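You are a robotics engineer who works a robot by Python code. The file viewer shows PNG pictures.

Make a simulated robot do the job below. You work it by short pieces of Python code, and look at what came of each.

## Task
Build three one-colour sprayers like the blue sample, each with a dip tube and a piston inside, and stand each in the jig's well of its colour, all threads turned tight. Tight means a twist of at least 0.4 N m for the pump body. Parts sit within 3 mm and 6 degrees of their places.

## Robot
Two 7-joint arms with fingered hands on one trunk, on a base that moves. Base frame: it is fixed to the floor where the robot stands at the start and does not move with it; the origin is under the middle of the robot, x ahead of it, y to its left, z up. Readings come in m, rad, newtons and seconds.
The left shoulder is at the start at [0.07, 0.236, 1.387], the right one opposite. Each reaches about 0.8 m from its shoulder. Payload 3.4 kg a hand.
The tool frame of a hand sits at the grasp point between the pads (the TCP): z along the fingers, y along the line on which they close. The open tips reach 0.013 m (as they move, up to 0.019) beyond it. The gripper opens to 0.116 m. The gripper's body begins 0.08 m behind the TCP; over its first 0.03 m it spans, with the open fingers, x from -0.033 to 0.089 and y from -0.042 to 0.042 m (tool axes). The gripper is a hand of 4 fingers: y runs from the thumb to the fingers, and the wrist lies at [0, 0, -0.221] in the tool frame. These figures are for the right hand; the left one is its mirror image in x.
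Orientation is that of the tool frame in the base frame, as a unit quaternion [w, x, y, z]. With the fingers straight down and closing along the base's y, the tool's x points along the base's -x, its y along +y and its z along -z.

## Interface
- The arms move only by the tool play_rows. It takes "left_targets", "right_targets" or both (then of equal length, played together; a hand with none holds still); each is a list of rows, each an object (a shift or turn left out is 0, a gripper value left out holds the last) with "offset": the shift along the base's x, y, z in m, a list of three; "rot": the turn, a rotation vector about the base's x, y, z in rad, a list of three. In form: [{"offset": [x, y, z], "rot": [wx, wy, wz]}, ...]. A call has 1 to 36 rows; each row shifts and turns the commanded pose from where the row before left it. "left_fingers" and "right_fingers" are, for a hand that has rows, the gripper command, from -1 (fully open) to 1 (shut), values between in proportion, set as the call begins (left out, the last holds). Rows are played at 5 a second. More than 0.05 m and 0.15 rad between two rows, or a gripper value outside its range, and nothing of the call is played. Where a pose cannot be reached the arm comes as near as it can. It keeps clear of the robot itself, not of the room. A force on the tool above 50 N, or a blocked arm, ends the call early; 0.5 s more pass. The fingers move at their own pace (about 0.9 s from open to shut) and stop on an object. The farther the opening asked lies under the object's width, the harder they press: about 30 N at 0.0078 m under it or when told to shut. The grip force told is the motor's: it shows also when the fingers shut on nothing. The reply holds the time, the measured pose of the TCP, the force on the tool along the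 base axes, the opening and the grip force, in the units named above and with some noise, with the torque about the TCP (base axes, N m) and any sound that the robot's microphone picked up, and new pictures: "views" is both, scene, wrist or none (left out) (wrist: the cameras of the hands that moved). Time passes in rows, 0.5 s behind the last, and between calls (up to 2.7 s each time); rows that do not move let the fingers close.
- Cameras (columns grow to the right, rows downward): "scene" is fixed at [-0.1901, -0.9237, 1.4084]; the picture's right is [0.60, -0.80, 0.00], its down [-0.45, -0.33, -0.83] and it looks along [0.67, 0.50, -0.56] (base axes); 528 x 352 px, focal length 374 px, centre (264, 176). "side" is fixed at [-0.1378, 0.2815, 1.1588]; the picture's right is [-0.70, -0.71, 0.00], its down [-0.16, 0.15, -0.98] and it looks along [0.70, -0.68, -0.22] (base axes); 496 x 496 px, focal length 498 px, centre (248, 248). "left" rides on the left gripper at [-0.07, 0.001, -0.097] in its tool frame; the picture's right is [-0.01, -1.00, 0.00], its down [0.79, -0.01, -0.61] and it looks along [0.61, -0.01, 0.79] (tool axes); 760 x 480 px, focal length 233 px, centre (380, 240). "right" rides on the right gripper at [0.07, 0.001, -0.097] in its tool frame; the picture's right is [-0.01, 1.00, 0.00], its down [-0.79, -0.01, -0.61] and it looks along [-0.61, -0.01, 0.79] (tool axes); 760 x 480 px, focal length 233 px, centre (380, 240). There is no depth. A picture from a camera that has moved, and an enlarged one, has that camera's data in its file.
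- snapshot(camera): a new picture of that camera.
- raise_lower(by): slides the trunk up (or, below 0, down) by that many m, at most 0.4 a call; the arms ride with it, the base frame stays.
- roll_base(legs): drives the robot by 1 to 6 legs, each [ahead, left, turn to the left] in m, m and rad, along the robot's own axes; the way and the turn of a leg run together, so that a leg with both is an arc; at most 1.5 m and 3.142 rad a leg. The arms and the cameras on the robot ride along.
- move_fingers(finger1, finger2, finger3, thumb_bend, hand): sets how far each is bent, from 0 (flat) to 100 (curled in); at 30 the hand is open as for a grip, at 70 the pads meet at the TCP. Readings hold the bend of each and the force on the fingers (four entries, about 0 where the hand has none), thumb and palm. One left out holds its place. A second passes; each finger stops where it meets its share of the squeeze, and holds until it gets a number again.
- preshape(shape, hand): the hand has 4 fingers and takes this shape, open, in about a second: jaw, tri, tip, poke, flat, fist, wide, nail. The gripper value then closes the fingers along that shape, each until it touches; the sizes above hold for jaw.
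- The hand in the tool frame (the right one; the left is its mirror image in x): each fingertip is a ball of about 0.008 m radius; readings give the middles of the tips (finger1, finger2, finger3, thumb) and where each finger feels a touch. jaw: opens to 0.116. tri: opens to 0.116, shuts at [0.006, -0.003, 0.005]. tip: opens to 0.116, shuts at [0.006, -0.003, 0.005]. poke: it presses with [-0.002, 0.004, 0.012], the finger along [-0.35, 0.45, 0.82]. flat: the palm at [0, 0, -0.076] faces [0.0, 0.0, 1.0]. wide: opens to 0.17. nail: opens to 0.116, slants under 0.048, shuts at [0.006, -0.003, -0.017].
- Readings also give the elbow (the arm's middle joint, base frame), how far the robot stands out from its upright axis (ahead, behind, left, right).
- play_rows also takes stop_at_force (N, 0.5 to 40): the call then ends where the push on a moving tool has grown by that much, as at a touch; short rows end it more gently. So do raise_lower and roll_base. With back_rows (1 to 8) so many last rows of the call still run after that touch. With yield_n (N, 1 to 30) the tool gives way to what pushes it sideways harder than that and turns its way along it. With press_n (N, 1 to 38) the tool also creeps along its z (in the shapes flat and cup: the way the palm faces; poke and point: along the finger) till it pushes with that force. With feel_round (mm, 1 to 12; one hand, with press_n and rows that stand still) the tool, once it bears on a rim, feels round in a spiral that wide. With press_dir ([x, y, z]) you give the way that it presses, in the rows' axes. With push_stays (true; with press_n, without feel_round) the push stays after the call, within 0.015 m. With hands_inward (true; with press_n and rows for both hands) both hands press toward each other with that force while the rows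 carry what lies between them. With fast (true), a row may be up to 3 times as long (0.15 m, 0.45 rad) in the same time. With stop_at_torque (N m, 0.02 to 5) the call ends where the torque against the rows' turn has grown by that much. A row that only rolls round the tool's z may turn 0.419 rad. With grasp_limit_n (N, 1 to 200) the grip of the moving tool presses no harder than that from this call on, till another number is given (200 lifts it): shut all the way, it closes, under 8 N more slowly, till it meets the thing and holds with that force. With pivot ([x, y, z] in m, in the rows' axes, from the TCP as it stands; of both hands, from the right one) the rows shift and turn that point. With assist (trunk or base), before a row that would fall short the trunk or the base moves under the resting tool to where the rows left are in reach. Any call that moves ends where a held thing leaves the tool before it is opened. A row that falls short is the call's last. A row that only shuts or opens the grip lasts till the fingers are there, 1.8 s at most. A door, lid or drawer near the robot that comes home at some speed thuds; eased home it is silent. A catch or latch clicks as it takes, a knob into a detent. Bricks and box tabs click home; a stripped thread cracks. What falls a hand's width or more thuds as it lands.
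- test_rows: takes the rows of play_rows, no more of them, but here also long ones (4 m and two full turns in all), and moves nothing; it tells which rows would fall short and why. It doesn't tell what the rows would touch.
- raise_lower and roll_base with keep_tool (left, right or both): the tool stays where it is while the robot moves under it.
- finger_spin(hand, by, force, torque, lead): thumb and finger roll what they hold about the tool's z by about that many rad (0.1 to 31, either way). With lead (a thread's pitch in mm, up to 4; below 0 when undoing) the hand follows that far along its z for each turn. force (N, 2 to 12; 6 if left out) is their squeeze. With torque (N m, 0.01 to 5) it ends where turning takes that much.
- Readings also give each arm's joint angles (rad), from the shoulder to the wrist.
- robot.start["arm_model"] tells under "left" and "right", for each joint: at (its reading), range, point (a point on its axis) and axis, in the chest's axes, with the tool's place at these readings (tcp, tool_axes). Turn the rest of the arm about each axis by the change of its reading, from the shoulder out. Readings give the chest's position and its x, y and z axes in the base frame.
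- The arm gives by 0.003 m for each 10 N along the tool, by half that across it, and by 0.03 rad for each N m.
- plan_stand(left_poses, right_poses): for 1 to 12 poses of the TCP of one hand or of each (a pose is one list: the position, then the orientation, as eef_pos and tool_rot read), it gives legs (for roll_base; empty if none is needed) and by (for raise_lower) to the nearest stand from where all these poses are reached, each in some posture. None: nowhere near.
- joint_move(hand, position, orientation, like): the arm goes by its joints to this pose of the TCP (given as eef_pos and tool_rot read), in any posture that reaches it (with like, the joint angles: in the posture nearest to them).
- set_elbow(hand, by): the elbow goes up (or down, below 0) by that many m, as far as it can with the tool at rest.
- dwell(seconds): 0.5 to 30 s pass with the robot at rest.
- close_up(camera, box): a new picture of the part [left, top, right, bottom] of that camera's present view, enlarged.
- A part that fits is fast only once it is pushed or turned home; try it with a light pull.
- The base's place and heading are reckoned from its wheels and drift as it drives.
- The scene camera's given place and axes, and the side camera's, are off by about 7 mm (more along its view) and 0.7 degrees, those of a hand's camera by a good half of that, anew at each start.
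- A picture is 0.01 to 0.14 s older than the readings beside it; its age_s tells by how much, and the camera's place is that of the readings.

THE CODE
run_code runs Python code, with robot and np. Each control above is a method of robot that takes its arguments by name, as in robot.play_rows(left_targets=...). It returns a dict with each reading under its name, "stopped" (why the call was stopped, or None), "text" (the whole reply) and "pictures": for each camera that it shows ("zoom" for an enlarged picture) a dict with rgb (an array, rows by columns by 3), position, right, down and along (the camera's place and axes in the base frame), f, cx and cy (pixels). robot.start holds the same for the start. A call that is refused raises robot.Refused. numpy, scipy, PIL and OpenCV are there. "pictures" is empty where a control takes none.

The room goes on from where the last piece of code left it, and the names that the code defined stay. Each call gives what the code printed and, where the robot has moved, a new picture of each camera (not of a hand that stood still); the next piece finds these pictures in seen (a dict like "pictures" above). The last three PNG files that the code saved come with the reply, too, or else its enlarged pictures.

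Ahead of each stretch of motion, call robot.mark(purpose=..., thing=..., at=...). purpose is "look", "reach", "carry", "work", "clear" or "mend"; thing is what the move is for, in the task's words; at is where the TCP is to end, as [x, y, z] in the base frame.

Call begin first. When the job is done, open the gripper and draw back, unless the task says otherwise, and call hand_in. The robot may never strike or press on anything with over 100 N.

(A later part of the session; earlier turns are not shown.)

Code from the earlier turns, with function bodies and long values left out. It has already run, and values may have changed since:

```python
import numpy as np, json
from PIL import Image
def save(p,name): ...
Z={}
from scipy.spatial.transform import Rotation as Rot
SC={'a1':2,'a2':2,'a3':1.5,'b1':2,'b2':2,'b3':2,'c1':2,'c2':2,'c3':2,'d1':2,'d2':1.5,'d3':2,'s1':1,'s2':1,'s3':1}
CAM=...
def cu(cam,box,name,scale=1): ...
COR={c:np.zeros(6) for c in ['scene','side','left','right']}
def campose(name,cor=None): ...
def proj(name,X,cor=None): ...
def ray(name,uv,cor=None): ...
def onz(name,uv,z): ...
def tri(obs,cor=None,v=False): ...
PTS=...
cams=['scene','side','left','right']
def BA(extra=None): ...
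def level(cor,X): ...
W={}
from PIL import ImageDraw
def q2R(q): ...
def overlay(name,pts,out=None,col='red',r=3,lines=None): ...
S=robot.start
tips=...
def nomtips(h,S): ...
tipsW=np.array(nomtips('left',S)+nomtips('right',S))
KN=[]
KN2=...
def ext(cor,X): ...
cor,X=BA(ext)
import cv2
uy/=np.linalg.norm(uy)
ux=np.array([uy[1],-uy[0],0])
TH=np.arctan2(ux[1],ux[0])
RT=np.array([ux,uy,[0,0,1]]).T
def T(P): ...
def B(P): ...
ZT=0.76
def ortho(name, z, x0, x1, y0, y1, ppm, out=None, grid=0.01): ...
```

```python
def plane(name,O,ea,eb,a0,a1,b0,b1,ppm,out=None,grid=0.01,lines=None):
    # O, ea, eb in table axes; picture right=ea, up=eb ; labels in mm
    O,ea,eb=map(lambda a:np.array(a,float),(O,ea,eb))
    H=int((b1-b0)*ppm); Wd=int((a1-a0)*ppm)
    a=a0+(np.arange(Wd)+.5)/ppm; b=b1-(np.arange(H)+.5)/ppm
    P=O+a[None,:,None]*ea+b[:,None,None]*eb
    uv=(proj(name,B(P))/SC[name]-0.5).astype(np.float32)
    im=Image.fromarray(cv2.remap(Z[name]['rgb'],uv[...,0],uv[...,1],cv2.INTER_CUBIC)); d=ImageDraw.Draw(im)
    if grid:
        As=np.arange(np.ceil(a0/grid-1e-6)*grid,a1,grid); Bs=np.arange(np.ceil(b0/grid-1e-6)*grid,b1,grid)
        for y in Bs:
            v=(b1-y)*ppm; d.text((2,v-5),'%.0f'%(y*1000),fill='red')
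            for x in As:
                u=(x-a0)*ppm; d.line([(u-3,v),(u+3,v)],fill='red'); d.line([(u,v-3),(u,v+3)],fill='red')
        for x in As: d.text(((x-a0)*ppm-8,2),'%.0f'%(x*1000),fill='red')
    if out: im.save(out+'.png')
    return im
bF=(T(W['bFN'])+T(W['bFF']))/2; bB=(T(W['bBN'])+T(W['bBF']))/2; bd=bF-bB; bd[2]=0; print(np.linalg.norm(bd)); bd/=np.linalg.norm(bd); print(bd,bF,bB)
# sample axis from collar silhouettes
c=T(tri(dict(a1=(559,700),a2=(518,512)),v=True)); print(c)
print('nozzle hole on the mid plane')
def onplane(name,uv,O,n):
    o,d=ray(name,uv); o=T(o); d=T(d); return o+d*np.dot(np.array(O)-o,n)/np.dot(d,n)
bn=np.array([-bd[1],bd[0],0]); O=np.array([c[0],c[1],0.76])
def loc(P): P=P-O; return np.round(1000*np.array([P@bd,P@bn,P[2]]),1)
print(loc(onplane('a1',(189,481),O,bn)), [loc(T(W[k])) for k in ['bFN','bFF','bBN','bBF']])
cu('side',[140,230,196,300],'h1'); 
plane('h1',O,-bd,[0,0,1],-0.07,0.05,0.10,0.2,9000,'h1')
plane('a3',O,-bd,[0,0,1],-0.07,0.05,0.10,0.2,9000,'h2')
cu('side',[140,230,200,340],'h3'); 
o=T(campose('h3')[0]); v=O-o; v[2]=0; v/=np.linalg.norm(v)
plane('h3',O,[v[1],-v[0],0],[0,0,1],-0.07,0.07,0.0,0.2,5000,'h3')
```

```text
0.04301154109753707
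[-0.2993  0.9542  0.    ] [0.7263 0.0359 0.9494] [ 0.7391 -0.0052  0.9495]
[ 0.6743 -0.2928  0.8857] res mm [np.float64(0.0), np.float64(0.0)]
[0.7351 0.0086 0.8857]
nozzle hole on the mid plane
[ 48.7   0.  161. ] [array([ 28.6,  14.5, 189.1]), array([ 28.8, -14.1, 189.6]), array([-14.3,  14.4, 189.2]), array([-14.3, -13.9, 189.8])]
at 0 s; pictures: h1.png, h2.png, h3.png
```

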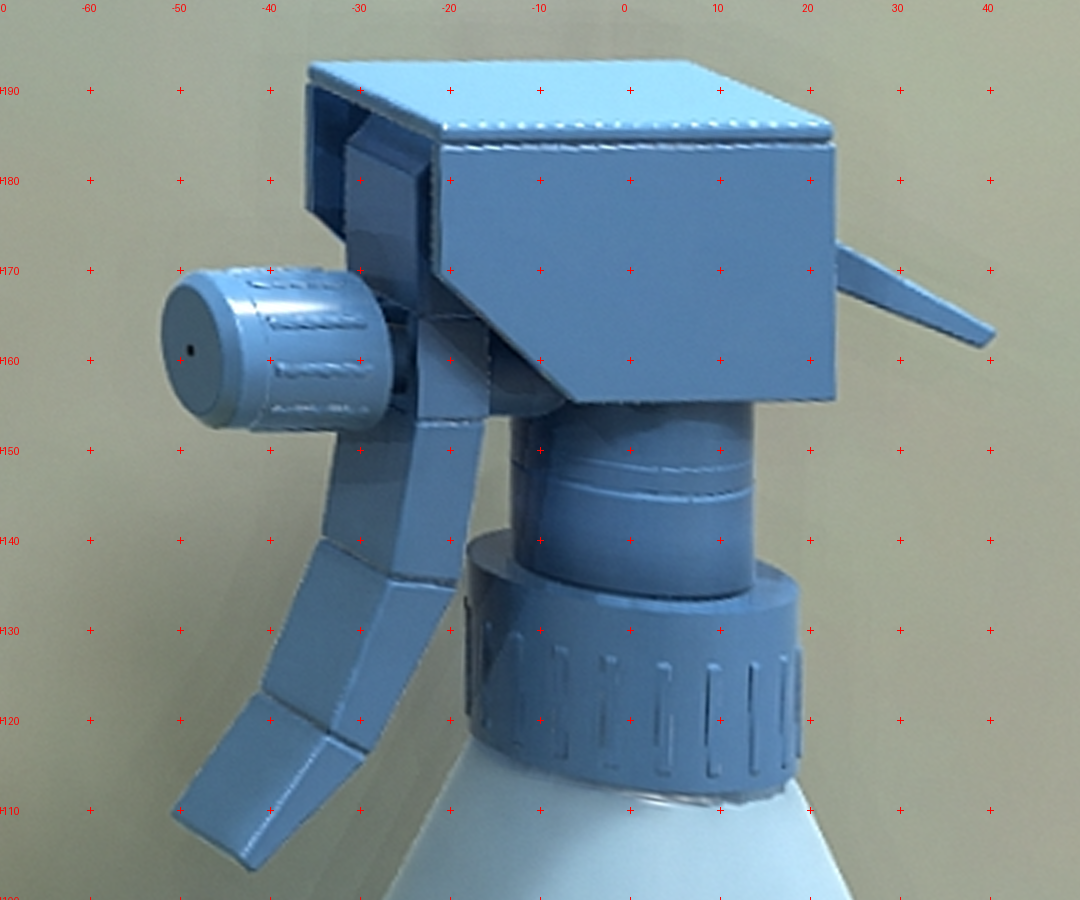

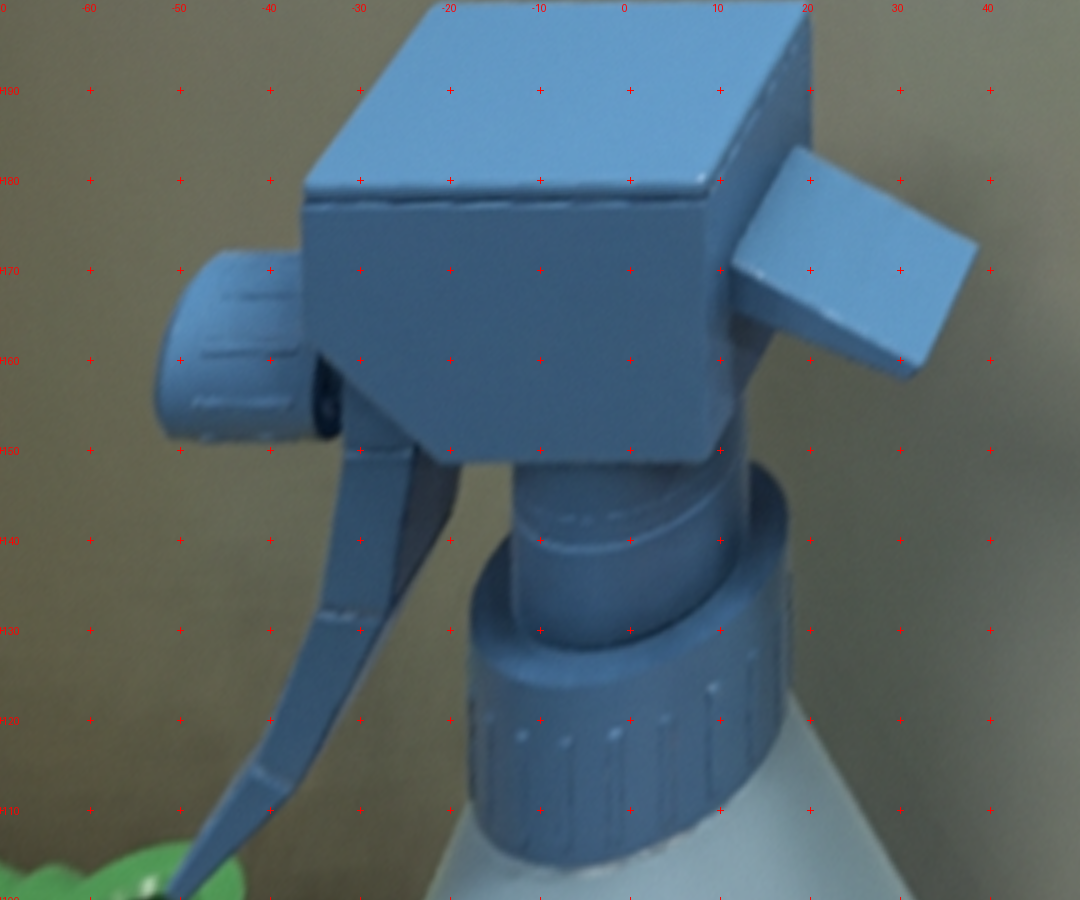

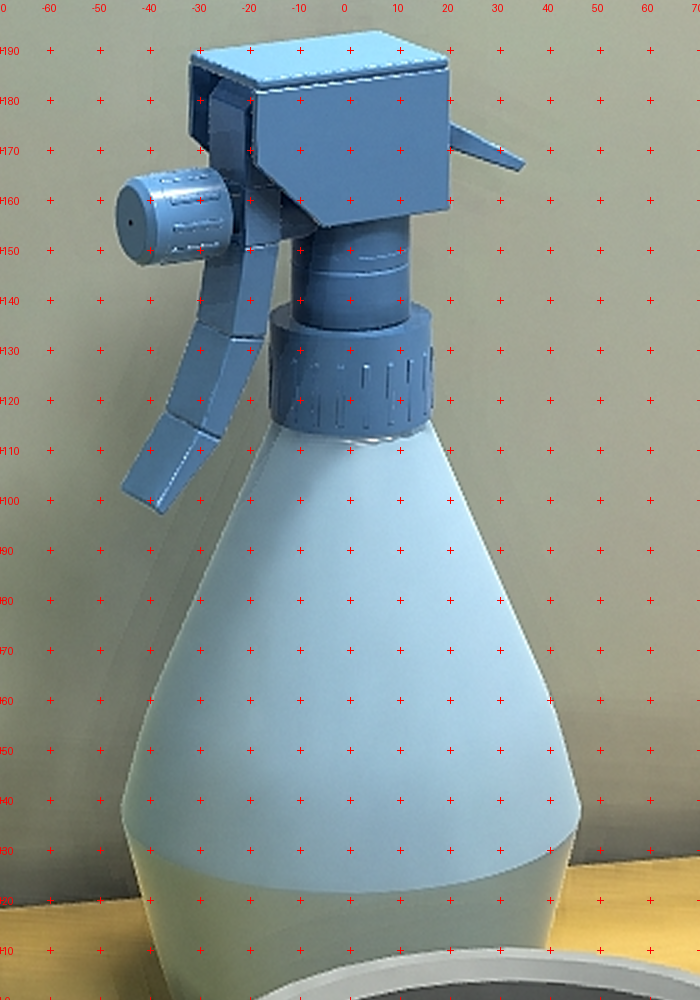

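```python
plane('h1',O+bn*0.0065,-bd,[0,0,1],-0.06,0.0,0.10,0.2,10000,'h1',0.005)
cu('side',[95,295,140,340],'i1')
gp=T(W['gpump']); 
# spout tip
tip=onz('c2',(471,343),0.8045); print(T(tip)-gp, T(onz('a3',(737,254),0.8045))-gp)
gd=T(onz('a3',(737,254),0.8045))-gp; gd[2]=0; gd/=np.linalg.norm(gd); print(gd)
plane('i1',[gp[0],gp[1],0.76],-gd,[0,0,1],-0.06,0.03,0.0,0.065,11000,'i1',0.005)
cu('right',[210,75,300,170],'i2')
ortho('i2',0.773,0.50,0.62,-0.56,-0.41,8000,'i2',0.01)
```

```text
[ 0.0032  0.043  -0.0079] [ 0.0041  0.0439 -0.0079]
[0.0927 0.9957 0.    ]
at 0 s; pictures: h1.png, i1.png, i2.png
```

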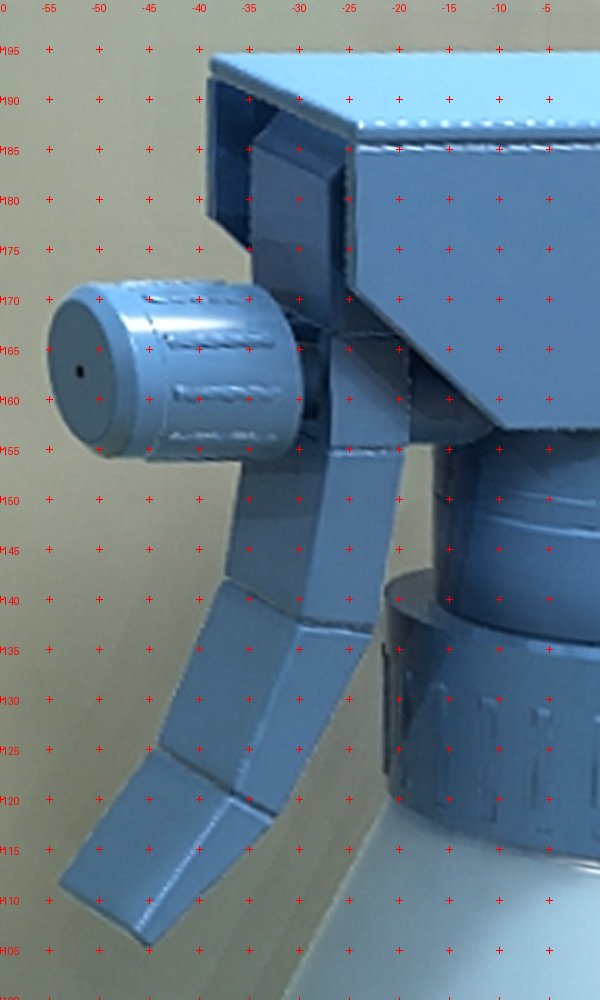

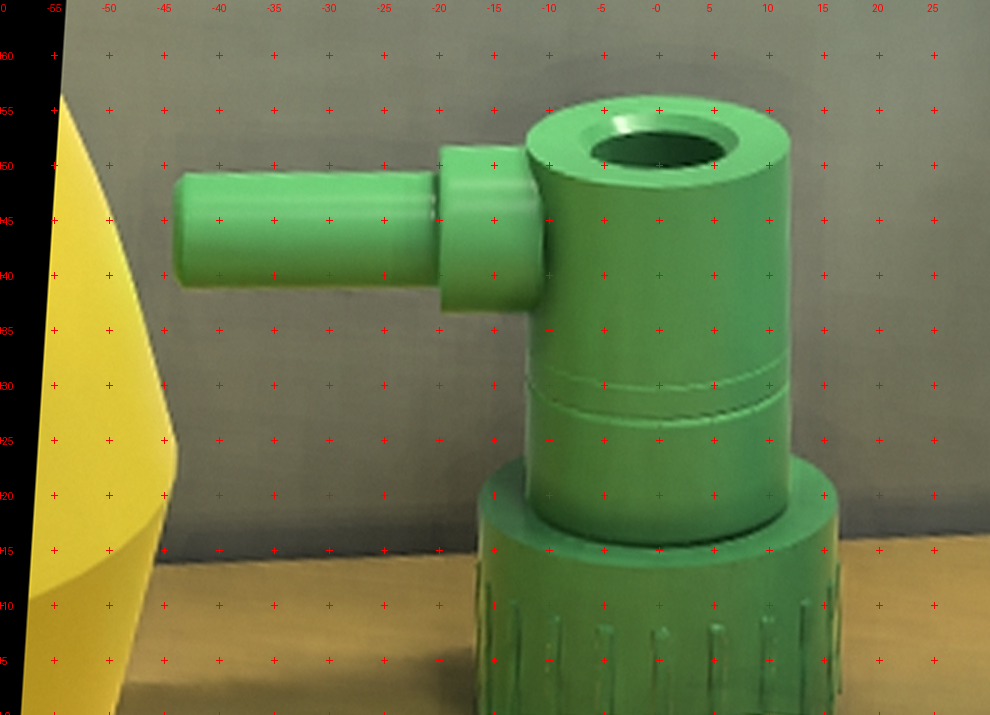

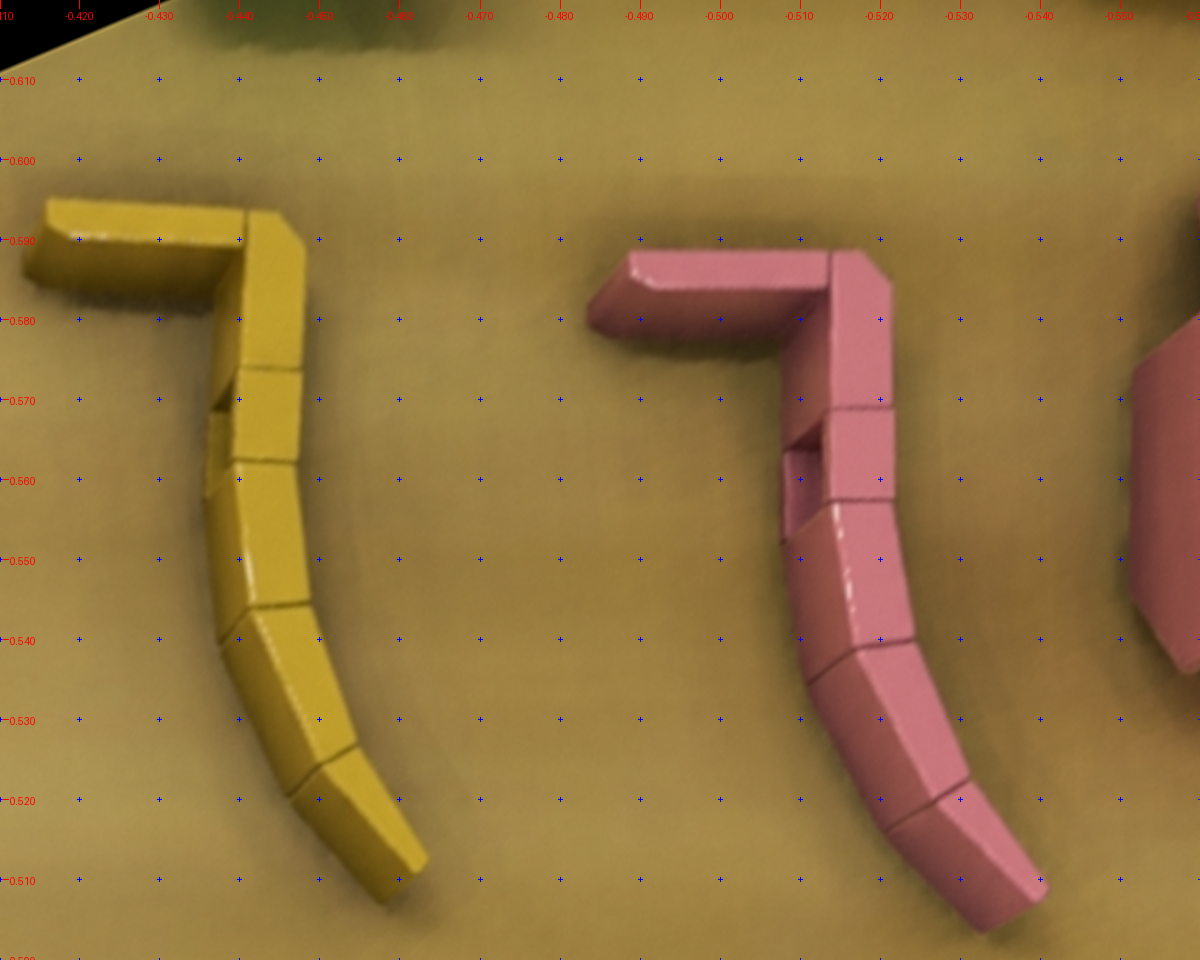

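```python
cu('side',[363,283,408,328],'j1',2)
cu('side',[400,283,445,328],'j2',2)
cu('right',[385,165,505,255],'j3')
ortho('j3',0.807,0.50,0.65,-0.18,0.10,5000,'j3',0.01)
```

```text
at 0 s; pictures: j1.png, j2.png, j3.png
```

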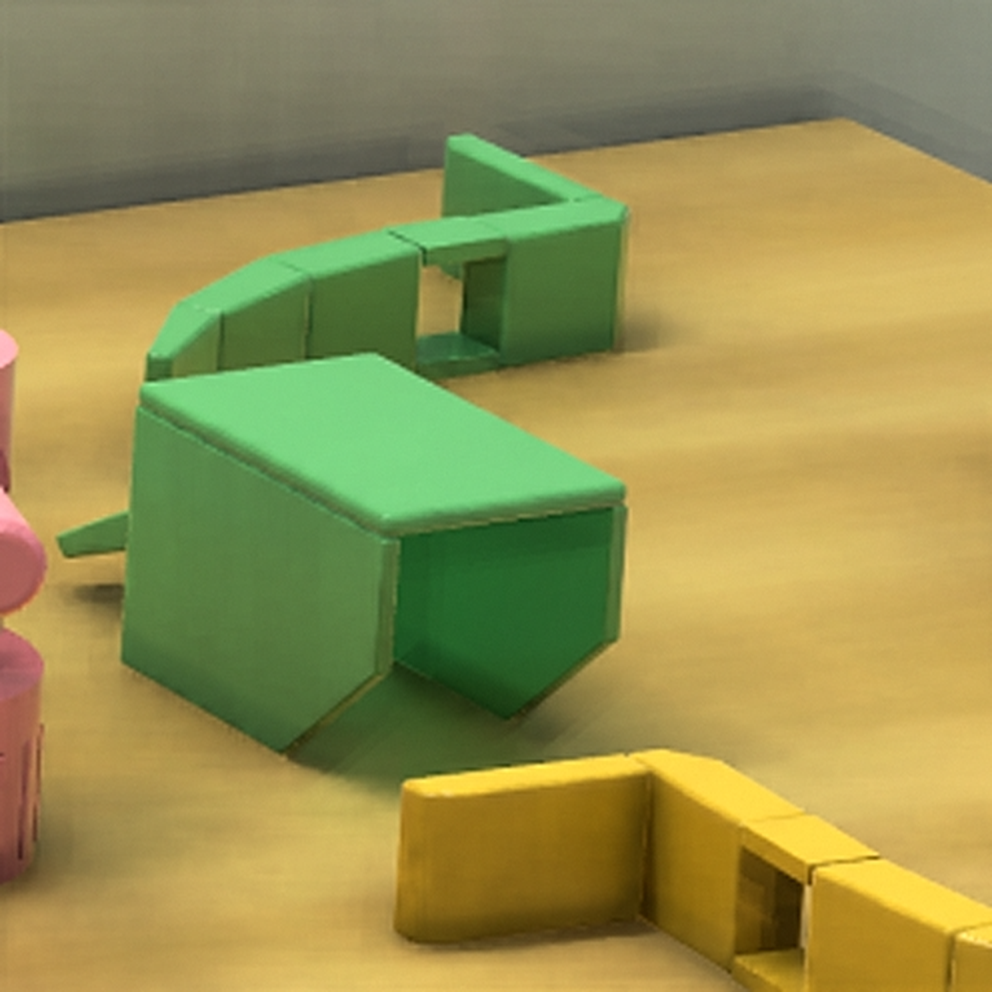

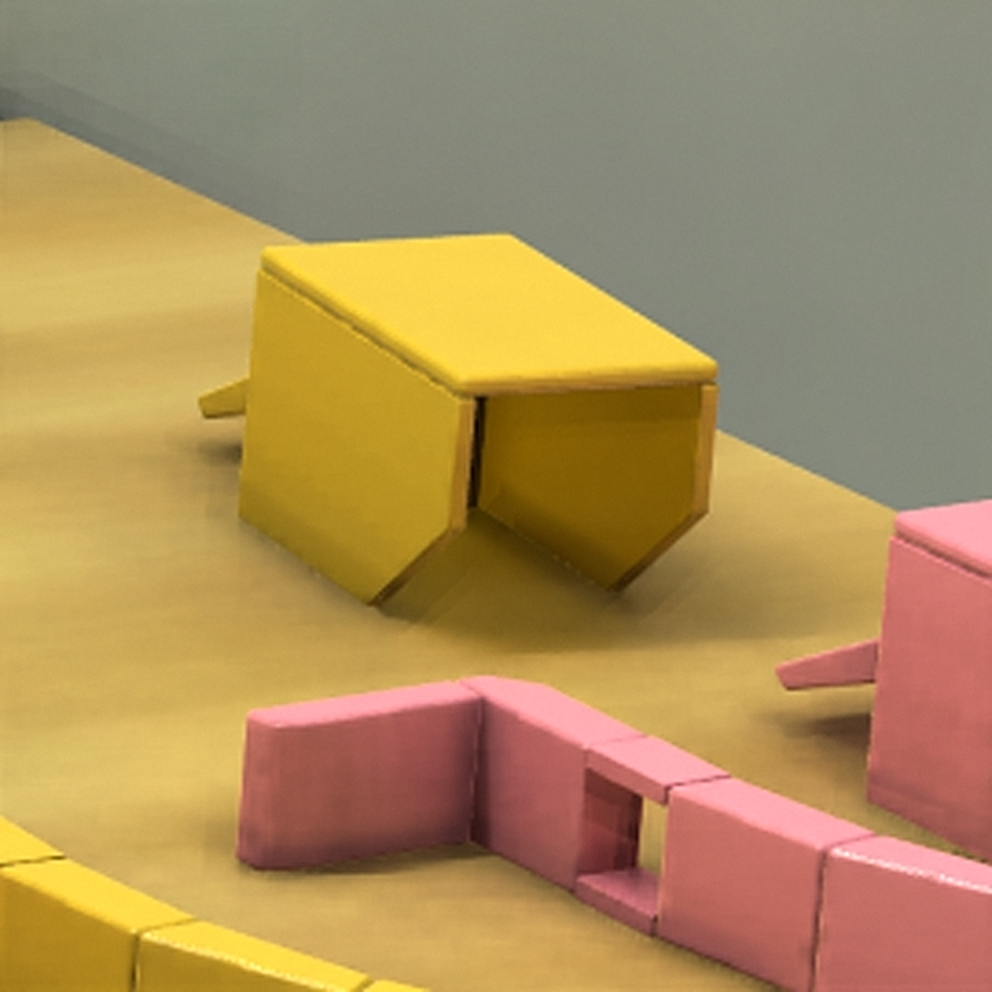

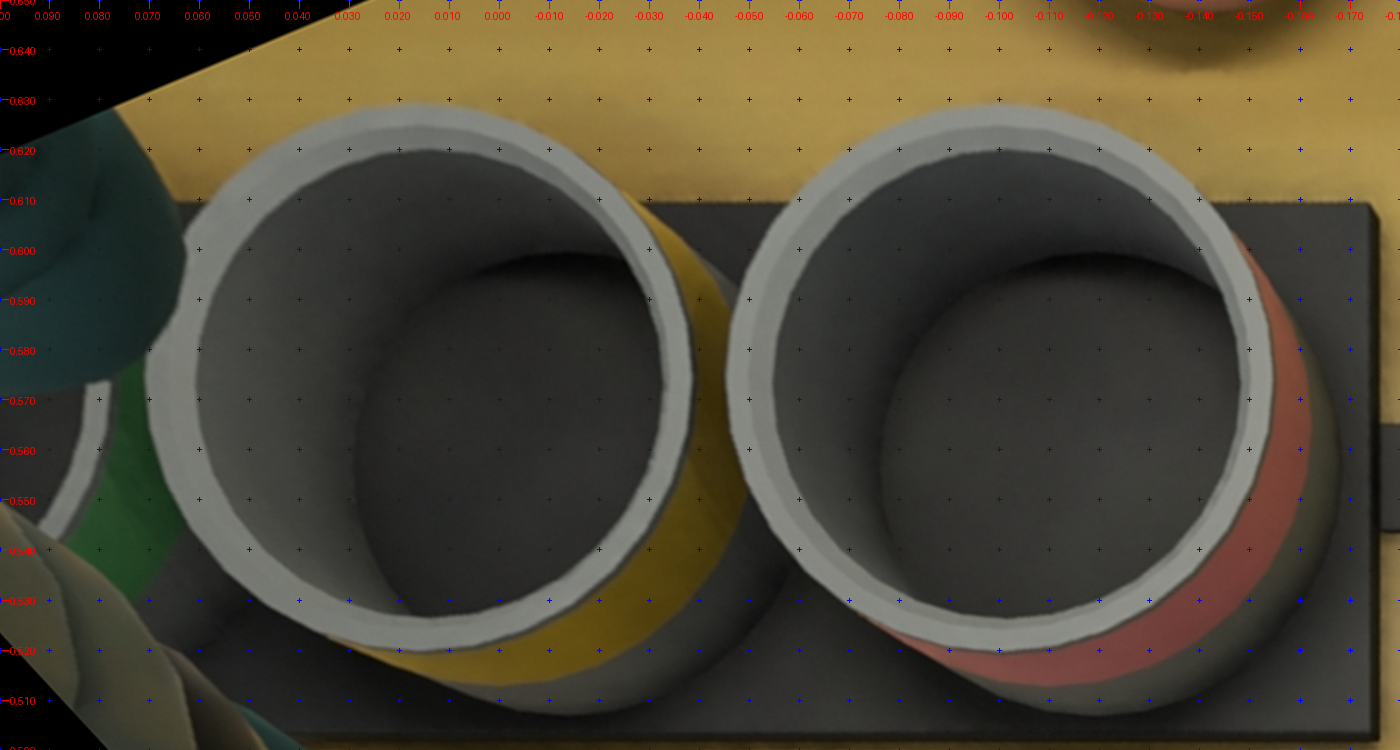

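```python
import time
cu('right',[0,0,200,126],'k1',1.5)
cu('right',[400,0,760,228],'k2',1.5)
cu('scene',[0,0,528,352],'k3',2)
```

```text
at 0 s; pictures: k1.png, k2.png, k3.png
```

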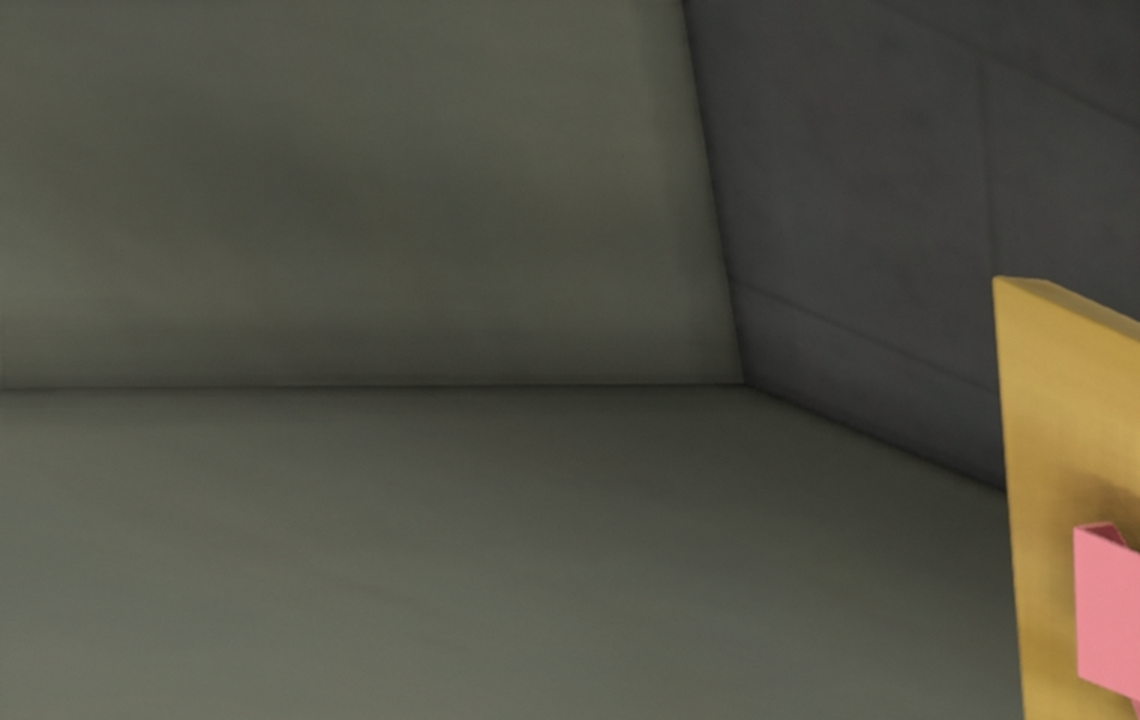

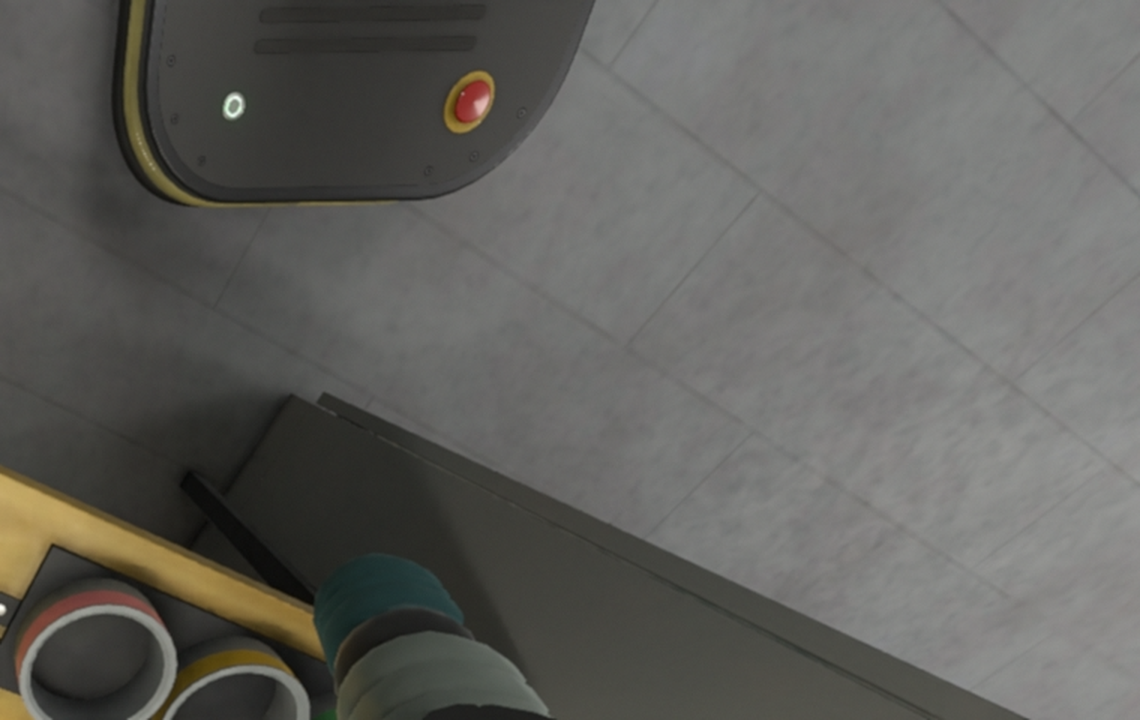

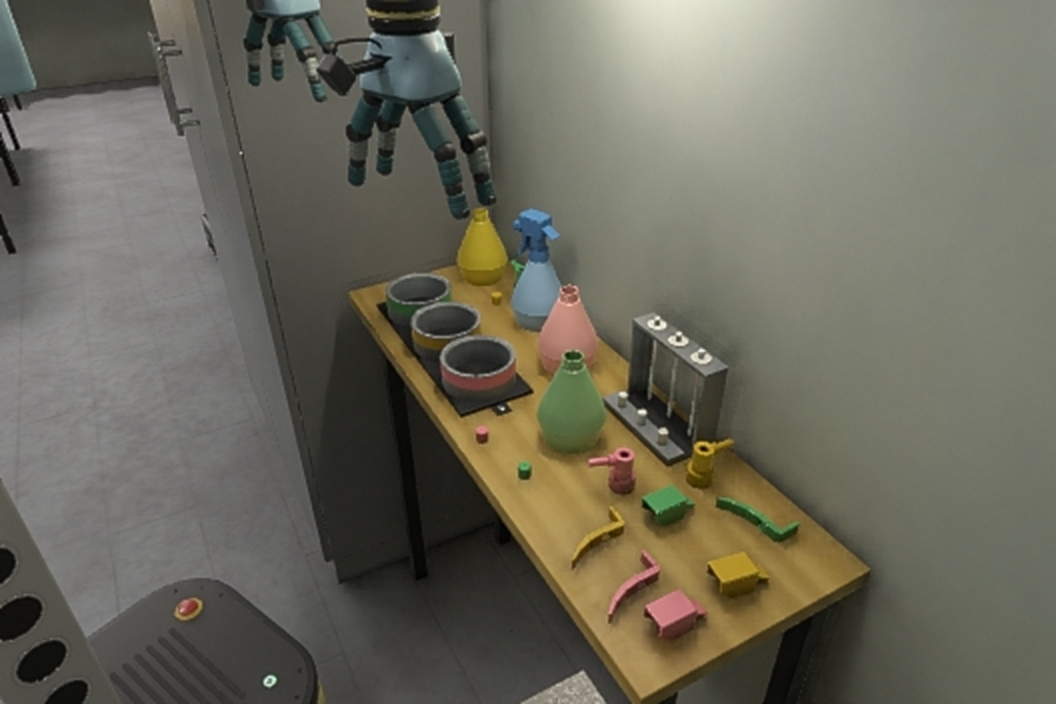

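```python
print('wall',T(onz('k1',(745,384),0)),T(onz('k1',(1003,490),0)))
print('cab',T(onz('k2',(292,395),0)),T(onz('k3',(339,582),0)),T(tri(dict(k2=(323,393),k3=(323,559)),v=True)))
print('corner',T(onplane('c1',(564,60),[0,0.29,0],np.array([0,1,0]))@RT.T),T(onplane('k3',(488,100),[0,0.29,0],np.array([0,1,0]))@RT.T))
print('leg',T(onz('k2',(186,474),0)),T(onz('k3',(420,578),0)))
print('counter corner',T(tri(dict(k3=(583,673),left0=(524,207)),v=True)), T(onz('k3',(583,673),0.9)))
print('estop',tri(dict(k2=(472,101),k3=(188,607),g3=(635,239)),v=True),tri(dict(k2=(233,105),k3=(270,681),g3=(844,241)),v=True))
for uv in [(740,128),(560,250),(923,250)]: print('base edge',onz('g3',uv,0.12))
AM=S['arm_model']
def fk(h,q):
    m=AM[h]; R=np.eye(3); t=np.zeros(3); pts=[]; axs=[]
    for i in range(7):
        p=R@np.array(m['point'][i])+t; a=R@np.array(m['axis'][i]); a/=np.linalg.norm(a); pts.append(p); axs.append(a)
        th=q[i]-m['at'][i]; K=np.array([[0,-a[2],a[1]],[a[2],0,-a[0]],[-a[1],a[0],0]]); dR=np.eye(3)+np.sin(th)*K+(1-np.cos(th))*K@K
        R=dR@R; t=dR@(t-p)+p
    return R@np.array(m['tcp'])+t, R@np.array(m['tool_axes']).T, np.array(pts), np.array(axs)
for h in ['left','right']:
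    p,R,pts,axs=fk(h,np.zeros(7)); print(h,p,'\n',R,'\n',pts,'\n',axs)
print('pbot',T(tri(dict(c1=(769,272),right0=(395.5,278.3)),v=True)))
print('ynoz',T(tri(dict(c1=(572,284),g2=(295,602)),v=True)))
```

```text
wall [ 0.8028 -1.2758  0.    ] [ 0.8017 -1.1046  0.    ]
[0.437  0.1203 0.1076] res mm [np.float64(4.6), np.float64(4.6)]
cab [0.3733 0.3001 0.    ] [0.3703 0.3046 0.    ] [0.3496 0.2884 0.1076]
corner [0.7943 0.29   0.8395] [0.791  0.29   1.0517]
leg [0.5389 0.2169 0.    ] [0.54   0.2234 0.    ]
[ 0.1992 -0.5991  0.6099] res mm [np.float64(87.7), np.float64(87.7)]
counter corner [ 0.4267 -0.4653  0.6099] [ 0.4008 -0.6473  0.9   ]
[0.1409 0.1198 0.2504] res mm [np.float64(0.6), np.float64(1.7), np.float64(1.7)]
[ 0.1399 -0.1233  0.2462] res mm [np.float64(1.0), np.float64(1.4), np.float64(0.7)]
estop [0.1409 0.1198 0.2504] [ 0.1399 -0.1233  0.2462]
base edge [0.2333 0.0017 0.12  ]
base edge [0.0801 0.2441 0.12  ]
base edge [ 0.0841 -0.234   0.12  ]
left [ 0.069   0.2372 -0.7987] 
 [[ 0.0002  1.      0.0021]
 [ 1.     -0.0002 -0.002 ]
 [-0.002   0.0021 -1.    ]] 
 [[ 0.0673  0.1717 -0.0001]
 [ 0.0673  0.2386 -0.0002]
 [ 0.0675  0.2385 -0.0823]
 [ 0.0965  0.2381 -0.2737]
 [ 0.0681  0.238  -0.3708]
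 [ 0.0685  0.2376 -0.5773]
 [ 0.0686  0.2375 -0.6323]] 
 [[ 0.     -1.      0.0018]
 [ 1.      0.      0.002 ]
 [-0.002   0.0018  1.    ]
 [-0.     -1.      0.0019]
 [-0.002   0.0018  1.    ]
 [-0.     -1.      0.0019]
 [-0.0021  0.002   1.    ]]
right [ 0.0688 -0.235  -0.7977] 
 [[-0.0004  1.      0.0021]
 [ 1.      0.0004 -0.002 ]
 [-0.002   0.0021 -1.    ]] 
 [[ 0.0673 -0.1666  0.0005]
 [ 0.0674 -0.2335  0.0006]
 [ 0.0675 -0.2336 -0.0815]
 [ 0.0966 -0.234  -0.2728]
 [ 0.0681 -0.2341 -0.37  ]
 [ 0.0685 -0.2346 -0.5763]
 [ 0.0685 -0.2347 -0.6313]] 
 [[ 0.     -1.      0.0018]
 [-1.     -0.0001 -0.002 ]
 [ 0.002  -0.0019 -1.    ]
 [ 0.0002 -1.      0.0019]
 [ 0.002  -0.002  -1.    ]
 [ 0.0003 -1.      0.0019]
 [ 0.0021 -0.002  -1.    ]]
[ 0.594  -0.4051  0.893 ] res mm [np.float64(0.0), np.float64(0.0)]
pbot [ 0.7077 -0.1268  0.893 ]
[ 0.6805 -0.1977  0.7776] res mm [np.float64(0.6), np.float64(0.6)]
ynoz [0.7019 0.0978 0.7776]
at 0 s; pictures: none, as the robot has not moved
```

```python
def Rx(a): c,s=np.cos(a),np.sin(a); return np.array([[1,0,0],[0,c,-s],[0,s,c]])
def Ry(a): c,s=np.cos(a),np.sin(a); return np.array([[c,0,s],[0,1,0],[-s,0,c]])
def Rz(a): c,s=np.cos(a),np.sin(a); return np.array([[c,-s,0],[s,c,0],[0,0,1]])
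R0t=np.array([[0,1,0],[1,0,0],[0,0,-1.]])
LIM=np.array(AM['right']['range']); EL=np.array([0.029,0,-0.2735]); FO=np.array([-0.028,0,-0.3035]); LT=0.2214
_q4=np.linspace(0.2,2.9,400); _d=np.array([np.linalg.norm(EL+Ry(-a)@FO) for a in _q4])
def unit(v): v=np.array(v,float); return v/np.linalg.norm(v)
def iks(h,p,R,n=48):
    # p,R in chest axes. returns list of (q,elbow,wrist)
    m=1 if h=='left' else -1; sh=np.array([0.0673,m*0.236,0]); w=p-R[:,2]*LT; v=w-sh; d=np.linalg.norm(v)
    if d>_d[0] or d<_d[-1]: return []
    q4=np.interp(-d,-_d,_q4); v0=EL+Ry(-q4)@FO; a0=unit(v0); b0=np.array([0,1.,0]); F0=np.array([a0,b0,np.cross(a0,b0)]).T
    a=v/d; e1=unit(np.cross(a,[0.01,0.02,1])); e2=np.cross(a,e1); out=[]
    for ps in np.arange(n)*2*np.pi/n:
        b=np.cos(ps)*e1+np.sin(ps)*e2; Ru=np.array([a,b,np.cross(a,b)]).T@F0.T
        x=np.arcsin(np.clip(-Ru[1,2],-1,1)); y=np.arctan2(Ru[0,2],Ru[2,2]); z=np.arctan2(Ru[1,0],Ru[1,1])
        Rw=(Ru@Ry(-q4)).T@R@R0t.T
        bb=np.arccos(np.clip(Rw[2,2],-1,1)); aa=np.arctan2(Rw[1,2],Rw[0,2]); cc=np.arctan2(Rw[2,1],-Rw[2,0])
        wr=lambda t:(t+np.pi)%(2*np.pi)-np.pi
        for (y1,x1,z1) in [(y,x,z),(wr(y+np.pi),wr(np.pi-x),wr(z+np.pi))]:
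            for (a1,b1,c1) in [(aa,bb,cc),(wr(aa+np.pi),-bb,wr(cc+np.pi))]:
                out.append((np.array([-y1,m*x1,m*z1,q4,m*a1,-b1,m*c1]),sh+Ru@EL,w))
    return out
def marg(q,k=7): return np.min(np.minimum(q-LIM[:,0],LIM[:,1]-q)[:k])
def boxd(P,lo,hi): return np.linalg.norm(np.maximum(np.maximum(np.array(lo)-P,P-np.array(hi)),0),axis=-1)
def tool(z,y):
    z=unit(z); y=np.array(y,float); y=unit(y-z*(y@z)); return np.array([np.cross(y,z),y,z]).T
def evalpose(h,pT,RTl,st,k=7):
    X0,Y0,hd,zc=st; Rc=Rz(hd); c=np.array([X0,Y0,zc]); best=(-9,None,None)
    m=1 if h=='left' else -1; sh=np.array([0.0673,m*0.236,0]); t=np.linspace(0,1,6)[:,None]
    for q,e,w in iks(h,Rc.T@(np.array(pT)-c),Rc.T@RTl,24):
        mg=min(marg(q,k),(q[3]-0.35)*0.7)
        if mg<=best[0]: continue
        P=np.r_[sh+(e-sh)*t[2:],e+(w-e)*t]; PT=P@Rc.T+c
        cl=min(boxd(P,[-0.2,-0.15,-0.17],[0.13,0.15,0.15]).min(),boxd(PT,[0.345,0.29,0],[0.9,1,2]).min(),(0.8-PT[:,0]).min(),boxd(PT,[0.49,-0.62,0],[0.8,0.27,0.8]).min(),boxd(PT,[-1,-1.3,0],[0.4,-0.645,1.0]).min())-0.04
        sc=min(mg,cl*10+0.1)
        if sc>best[0]: best=(sc,q,e@Rc.T+c)
    return best
D=np.radians
def vt(tilt=0,yaw=0):  # right hand: camera toward the robot at yaw 0 ; tilt>0: fingers lean to the wall
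    return Rz(D(yaw))@Ry(-D(tilt))@tool([0,0,-1],[0,1,0])
WY={'g':0.129,'y':0.013,'p':-0.103}; WX=0.574
POS={'gbot':([.626,-.27,.89],vt()),'ybot':([.7225,.194,.89],vt(15)),'pbot':([.708,-.127,.89],vt()),
'tube':([.761,-.30,1.04],vt(15)),'tube0':([.761,-.35,.9],vt(15)),'gpump':([.756,.1025,.775],vt(8)),'ypump':([.722,-.42,.775],vt()),'pist':([.714,-.3,.79],vt(20)),
'gtrig':([.73,-.52,.77],vt(0,0)),'ptrig':([.55,-.518,.77],vt(0)),'ysh':([.645,-.563,.785],vt()),'ynoz':([.702,.098,.775],vt()),'pnoz':([.52,-.218,.775],vt())}
for c in 'gyp':
    POS[c+'W']=([WX,WY[c],.90],vt()); POS[c+'Wt']=([WX,WY[c],1.04],vt(15)); 
    POS[c+'Tr']=([WX,WY[c]-.04,.913],vt(60)); POS[c+'Nz']=([WX,WY[c]-.05,.928],tool([0,1,0],[1,0,0]))
t0=time.time()
for st in [(0.16,-0.02,D(30)),(0.14,-0.02,D(30)),(0.17,-0.04,D(24)),(0.13,0.0,D(35))]:
    print(st, 'shoulder',np.array(st[:2])+(Rz(st[2])@[0.067,-0.236,0])[:2])
    for zc in [1.15,1.25,1.35]:
        print(' ',zc,' '.join('%s %.2f'%(k,evalpose('right',p,R,st+(zc,),6)[0]) for k,(p,R) in POS.items()))
print(time.time()-t0)
```

```text
(0.16, -0.02, np.float64(0.5235987755982988)) shoulder [ 0.336  -0.1909]
  1.15 gbot 0.27 ybot 0.60 pbot 0.52 tube 0.53 tube0 0.66 gpump 0.45 ypump 0.48 pist 0.49 gtrig 0.40 ptrig 0.59 ysh 0.62 ynoz 0.68 pnoz 0.03 gW 0.67 gWt 0.58 gTr 0.26 gNz 0.38 yW 0.32 yWt 0.22 yTr -0.08 yNz 0.39 pW 0.08 pWt -0.03 pTr -0.34 pNz 0.57
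  1.25 gbot 0.38 ybot 0.50 pbot 0.62 tube 0.62 tube0 0.66 gpump 0.34 ypump 0.48 pist 0.71 gtrig 0.08 ptrig 0.78 ysh 0.41 ynoz 0.48 pnoz 0.32 gW 0.66 gWt 0.54 gTr 0.44 gNz 0.71 yW 0.42 yWt 0.15 yTr 0.19 yNz 0.72 pW 0.19 pWt -0.13 pTr 0.01 pNz 0.66
  1.35 gbot 0.62 ybot 0.23 pbot 0.62 tube 0.66 tube0 0.66 gpump -9.00 ypump 0.13 pist 0.74 gtrig -9.00 ptrig 0.48 ysh -9.00 ynoz -9.00 pnoz 0.69 gW 0.76 gWt 0.59 gTr 0.53 gNz 0.70 yW 0.64 yWt 0.21 yTr 0.55 yNz 0.69 pW 0.43 pWt -0.04 pTr 0.39 pNz 0.55
(0.14, -0.02, np.float64(0.5235987755982988)) shoulder [ 0.316  -0.1909]
  1.15 gbot 0.35 ybot 0.53 pbot 0.52 tube 0.57 tube0 0.66 gpump 0.45 ypump 0.48 pist 0.57 gtrig 0.33 ptrig 0.56 ysh 0.55 ynoz 0.61 pnoz 0.09 gW 0.67 gWt 0.59 gTr 0.23 gNz 0.44 yW 0.38 yWt 0.27 yTr -0.07 yNz 0.45 pW 0.15 pWt 0.03 pTr -0.31 pNz 0.63
  1.25 gbot 0.46 ybot 0.42 pbot 0.62 tube 0.66 tube0 0.66 gpump 0.22 ypump 0.48 pist 0.78 gtrig -9.00 ptrig 0.74 ysh 0.32 ynoz 0.39 pnoz 0.37 gW 0.66 gWt 0.56 gTr 0.50 gNz 0.77 yW 0.48 yWt 0.20 yTr 0.21 yNz 0.78 pW 0.26 pWt -0.06 pTr 0.02 pNz 0.48
  1.35 gbot 0.57 ybot 0.08 pbot 0.62 tube 0.66 tube0 0.66 gpump -9.00 ypump -9.00 pist 0.69 gtrig -9.00 ptrig 0.42 ysh -9.00 ynoz -9.00 pnoz 0.74 gW 0.77 gWt 0.59 gTr 0.52 gNz 0.65 yW 0.69 yWt 0.26 yTr 0.56 yNz 0.64 pW 0.49 pWt 0.02 pTr 0.41 pNz 0.49
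(0.17, -0.04, np.float64(0.4188790204786391)) shoulder [ 0.3272 -0.2283]
  1.15 gbot 0.27 ybot 0.40 pbot 0.52 tube 0.61 tube0 0.66 gpump 0.41 ypump 0.48 pist 0.48 gtrig 0.40 ptrig 0.58 ysh 0.71 ynoz 0.54 pnoz 0.05 gW 0.67 gWt 0.57 gTr 0.21 gNz 0.44 yW 0.45 yWt 0.35 yTr 0.04 yNz 0.39 pW 0.17 pWt 0.06 pTr -0.27 pNz 0.52
  1.25 gbot 0.39 ybot 0.26 pbot 0.62 tube 0.61 tube0 0.66 gpump 0.03 ypump 0.48 pist 0.73 gtrig 0.26 ptrig 0.78 ysh 0.53 ynoz 0.28 pnoz 0.33 gW 0.66 gWt 0.58 gTr 0.43 gNz 0.76 yW 0.55 yWt 0.28 yTr 0.29 yNz 0.73 pW 0.28 pWt -0.03 pTr 0.05 pNz 0.81
  1.35 gbot 0.62 ybot -9.00 pbot 0.62 tube 0.66 tube0 0.66 gpump -9.00 ypump 0.23 pist 0.75 gtrig -9.00 ptrig 0.58 ysh 0.07 ynoz -9.00 pnoz 0.71 gW 0.62 gWt 0.62 gTr 0.48 gNz 0.66 yW 0.74 yWt 0.34 yTr 0.63 yNz 0.69 pW 0.51 pWt 0.05 pTr 0.43 pNz 0.59
(0.13, 0.0, np.float64(0.6108652381980153)) shoulder [ 0.3202 -0.1549]
  1.15 gbot 0.38 ybot 0.66 pbot 0.62 tube 0.51 tube0 0.66 gpump 0.45 ypump 0.48 pist 0.61 gtrig 0.14 ptrig 0.58 ysh 0.41 ynoz 0.68 pnoz 0.10 gW 0.60 gWt 0.48 gTr 0.18 gNz 0.41 yW 0.28 yWt 0.17 yTr -0.17 yNz 0.48 pW 0.10 pWt -0.02 pTr -0.35 pNz 0.58
  1.25 gbot 0.49 ybot 0.58 pbot 0.62 tube 0.65 tube0 0.66 gpump 0.39 ypump 0.39 pist 0.85 gtrig -9.00 ptrig 0.63 ysh 0.06 ynoz 0.52 pnoz 0.38 gW 0.66 gWt 0.44 gTr 0.42 gNz 0.74 yW 0.38 yWt 0.09 yTr 0.13 yNz 0.81 pW 0.21 pWt -0.12 pTr 0.00 pNz 0.40
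  1.35 gbot 0.72 ybot 0.36 pbot 0.62 tube 0.66 tube0 0.66 gpump -9.00 ypump -9.00 pist 0.66 gtrig -9.00 ptrig 0.26 ysh -9.00 ynoz -0.01 pnoz 0.75 gW 0.82 gWt 0.50 gTr 0.59 gNz 0.67 yW 0.60 yWt 0.16 yTr 0.49 yNz 0.62 pW 0.45 pWt -0.04 pTr 0.39 pNz 0.42
2.0363881587982178
at 0 s; pictures: none, as the robot has not moved
```

```python
from scipy.spatial.transform import Slerp
EPOCH={n:0 for n in Z}; epoch=0
OFF={0:np.zeros(3),1:np.zeros(3)}   # true table pose = odometry table pose corrected (dx,dy,dth about CB)
CB=np.array([0.175,-0.005,0])
def toT(p,R,ep=None):
    o=OFF[epoch if ep is None else ep]; Q=Rz(o[2]); return Q@(RT.T@np.asarray(p)-CB)+CB+[o[0],o[1],0], Q@RT.T@R
def vB(v): return RT@Rz(OFF[epoch][2]).T@np.asarray(v,float)
def vT(v): return Rz(OFF[epoch][2])@RT.T@np.asarray(v,float)
def pB(p): o=OFF[epoch]; return RT@(Rz(o[2]).T@(np.asarray(p)-CB-[o[0],o[1],0])+CB)
def campose(name,cor=None):
    p=Z[name]; cam=CAM[name]; c=(cor or COR)[cam]
    R=np.array([p['right'],p['down'],p['along']]).T
    u,s,vt_=np.linalg.svd(R); R=u@vt_
    return toT(np.array(p['position'])+R@c[:3], R@Rot.from_rotvec(c[3:]).as_matrix(), EPOCH[name] if cam in('left','right') else 0)
# from here on everything is in table axes
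WT={k:T(v) for k,v in W.items()}; tipsT=T(tipsW); KNT=[(n,uv,T(P)) for n,uv,P in KN]
T=lambda P:np.asarray(P); B=lambda P:np.asarray(P)
def cu(cam,box,name,scale=1,show=True):
    r=robot.close_up(camera=cam,box=[int(round(b)) for b in box]); p=r['pictures']['zoom']; Z[name]=p; SC[name]=scale; CAM[name]=cam; EPOCH[name]=epoch
    if show:
        im=Image.fromarray(p['rgb'])
        if scale!=1: im=im.resize((int(im.width*scale),int(im.height*scale)),Image.LANCZOS)
        im.save(name+'.png')
    return p
LAST=dict(S)
def upd(r,h=None,quiet=False):
    global LAST
    LAST=dict(LAST); LAST.update({k:v for k,v in r.items() if k!='pictures'})
    if not quiet:
        for hh in ([h] if h else ['right']):
            p,R=pose(hh); print(hh,'t=%.1f'%LAST['clock'],'p',p,'z',np.round(R[:,2],3),'y',np.round(R[:,1],3),'F',np.round(vT(LAST[hh+'_wrist_force']),1),'M',np.round(vT(LAST[hh+'_ft_torque']),2),'w',LAST[hh+'_gripper_width'],'gf',LAST[hh+'_finger_force'],'\n   q',np.round(LAST[hh+'_joint angles'],2),'elbow',np.round(toT(LAST[hh+'_elbow'],np.eye(3))[0],3),'chest z',LAST['chest position'][2],'stopped',r.get('stopped'))
        std=('clock','left_','right_','trunk travel','robot x','stands out','chest ')
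        ex=[l for l in r['text'].split('\n') if l.strip() and not l.startswith(std)]
        if ex: print('   >>',' | '.join(ex))
    return r
def pose(h='right'): return toT(LAST[h+'_eef_pos'],q2R(LAST[h+'_tool_rot']))
def rv(R): return Rot.from_matrix(R).as_rotvec()
def RV(v): return Rot.from_rotvec(v).as_matrix()
def path(wps,start,v=0.045,w=0.14,blend=0.04,ease=True,vend=None):
    # wps: list of (p,R); corners rounded; returns poses per row
    K=[start]+[(np.array(p,float),R) for p,R in wps]; L=[]
    for a,b in zip(K[:-1],K[1:]): L.append(max(np.linalg.norm(b[0]-a[0])/v,np.linalg.norm(rv(b[1]@a[1].T))/w,1e-6))
    def lin(i,t): a,b=K[i],K[i+1]; return a[0]+(b[0]-a[0])*t, RV(rv(b[1]@a[1].T)*t)@a[1]
    def mix(a,b,t): return a[0]+(b[0]-a[0])*t, RV(rv(b[1]@a[1].T)*t)@a[1]
    Dn=[K[0]]; n=len(L); bl=blend if hasattr(blend,'__len__') else [blend]*n
    f0=0
    for i in range(n):
        f1=0 if i==n-1 else min(0.5,bl[i]/v/L[i])
        for t in np.linspace(f0,1-f1,30)[1:]: Dn.append(lin(i,t))
        if i<n-1:
            f0=min(0.5,bl[i]/v/L[i+1]); A=lin(i,1-f1); C=lin(i+1,f0)
            for t in np.linspace(0,1,15)[1:]: Dn.append(mix(mix(A,K[i+1],t),mix(K[i+1],C,t),t))
    s=np.r_[0,np.cumsum([max(np.linalg.norm(b[0]-a[0])/v,np.linalg.norm(rv(b[1]@a[1].T))/w,1e-9) for a,b in zip(Dn[:-1],Dn[1:])])]
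    tot=s[-1]; N=1
    while True:
        prof=np.ones(N)
        if ease:
            for i,f in enumerate([0.4,0.75]):
                if i<N: prof[i]=min(prof[i],f)
            for i,f in enumerate(vend or [0.2,0.45,0.75]):
                if i<N: prof[-1-i]=min(prof[-1-i],f)
        if prof.sum()>=tot: break
        N+=1
    ss=np.cumsum(prof)/prof.sum()*tot; out=[]
    for x in ss:
        j=min(np.searchsorted(s,x),len(s)-1); j=max(j,1); out.append(mix(Dn[j-1],Dn[j],(x-s[j-1])/(s[j]-s[j-1])))
    return out
def rows(ps,start):
    o=[]; a=start
    for b in ps:
        o.append({'offset':[float(x) for x in vB(b[0]-a[0])],'rot':[float(x) for x in vB(rv(b[1]@a[1].T))]}); a=b
    return o
def mark(purpose,thing,at): robot.mark(purpose=purpose,thing=thing,at=[round(float(x),4) for x in pB(at)])
def test(wps,h='right',**k):
    st=pose(h); rs=rows(path(wps,st,**k),st); print(len(rs),'rows:',robot.test_rows(**{h+'_targets':rs[:36]})['text'])
RL=Rz(D(-20))@tool([1,0,0],[0,1,0]); PL=np.array([0.30,0.17,0.99])-CB
pl,Rl=pose('left'); print(pl,PL)
wl=[(PL,RL)]
test(wl,'left')
r=robot.snapshot(camera='right'); print(r.keys(), r['text'], r['pictures']['right']['position'], robot.snapshot(camera='right')['pictures']['right']['position'])
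print(evalpose('left',PL+CB-[0,0,.14],RL,(0.175,-0.005,D(24.1),1.25)))
```

```text
[0.4282 0.1143 1.1656] [0.125 0.175 0.99 ]
15 rows: left hand would fall short: row 7, 8, 9, 10, 11, 12, 13, 14, 15 (row 7: joint 4, 5 at its end (1 is at the shoulder); short by 0.006 m and 0.017 rad; another posture of the arm reaches the last pose; with assist the robot looks for a place from which the rows are in reach)
left fingertips at the last pose, as now bent (base frame): [[0.233, 0.153, 1.01], [0.233, 0.153, 0.972], [0.141, 0.058, 0.972], [0.141, 0.058, 1.01]]
dict_keys(['stopped', 'text', 'taken', 'pictures']) taken [ 0.2129 -0.4409  1.2558] [ 0.2129 -0.4409  1.2558]
(np.float64(0.7080702988712739), array([-0.1482,  1.0284, -1.514 ,  1.8052,  0.8906,  1.1029,  0.9239]), array([0.0296, 0.4288, 1.0856]))
at 0 s; pictures: scene, side
```

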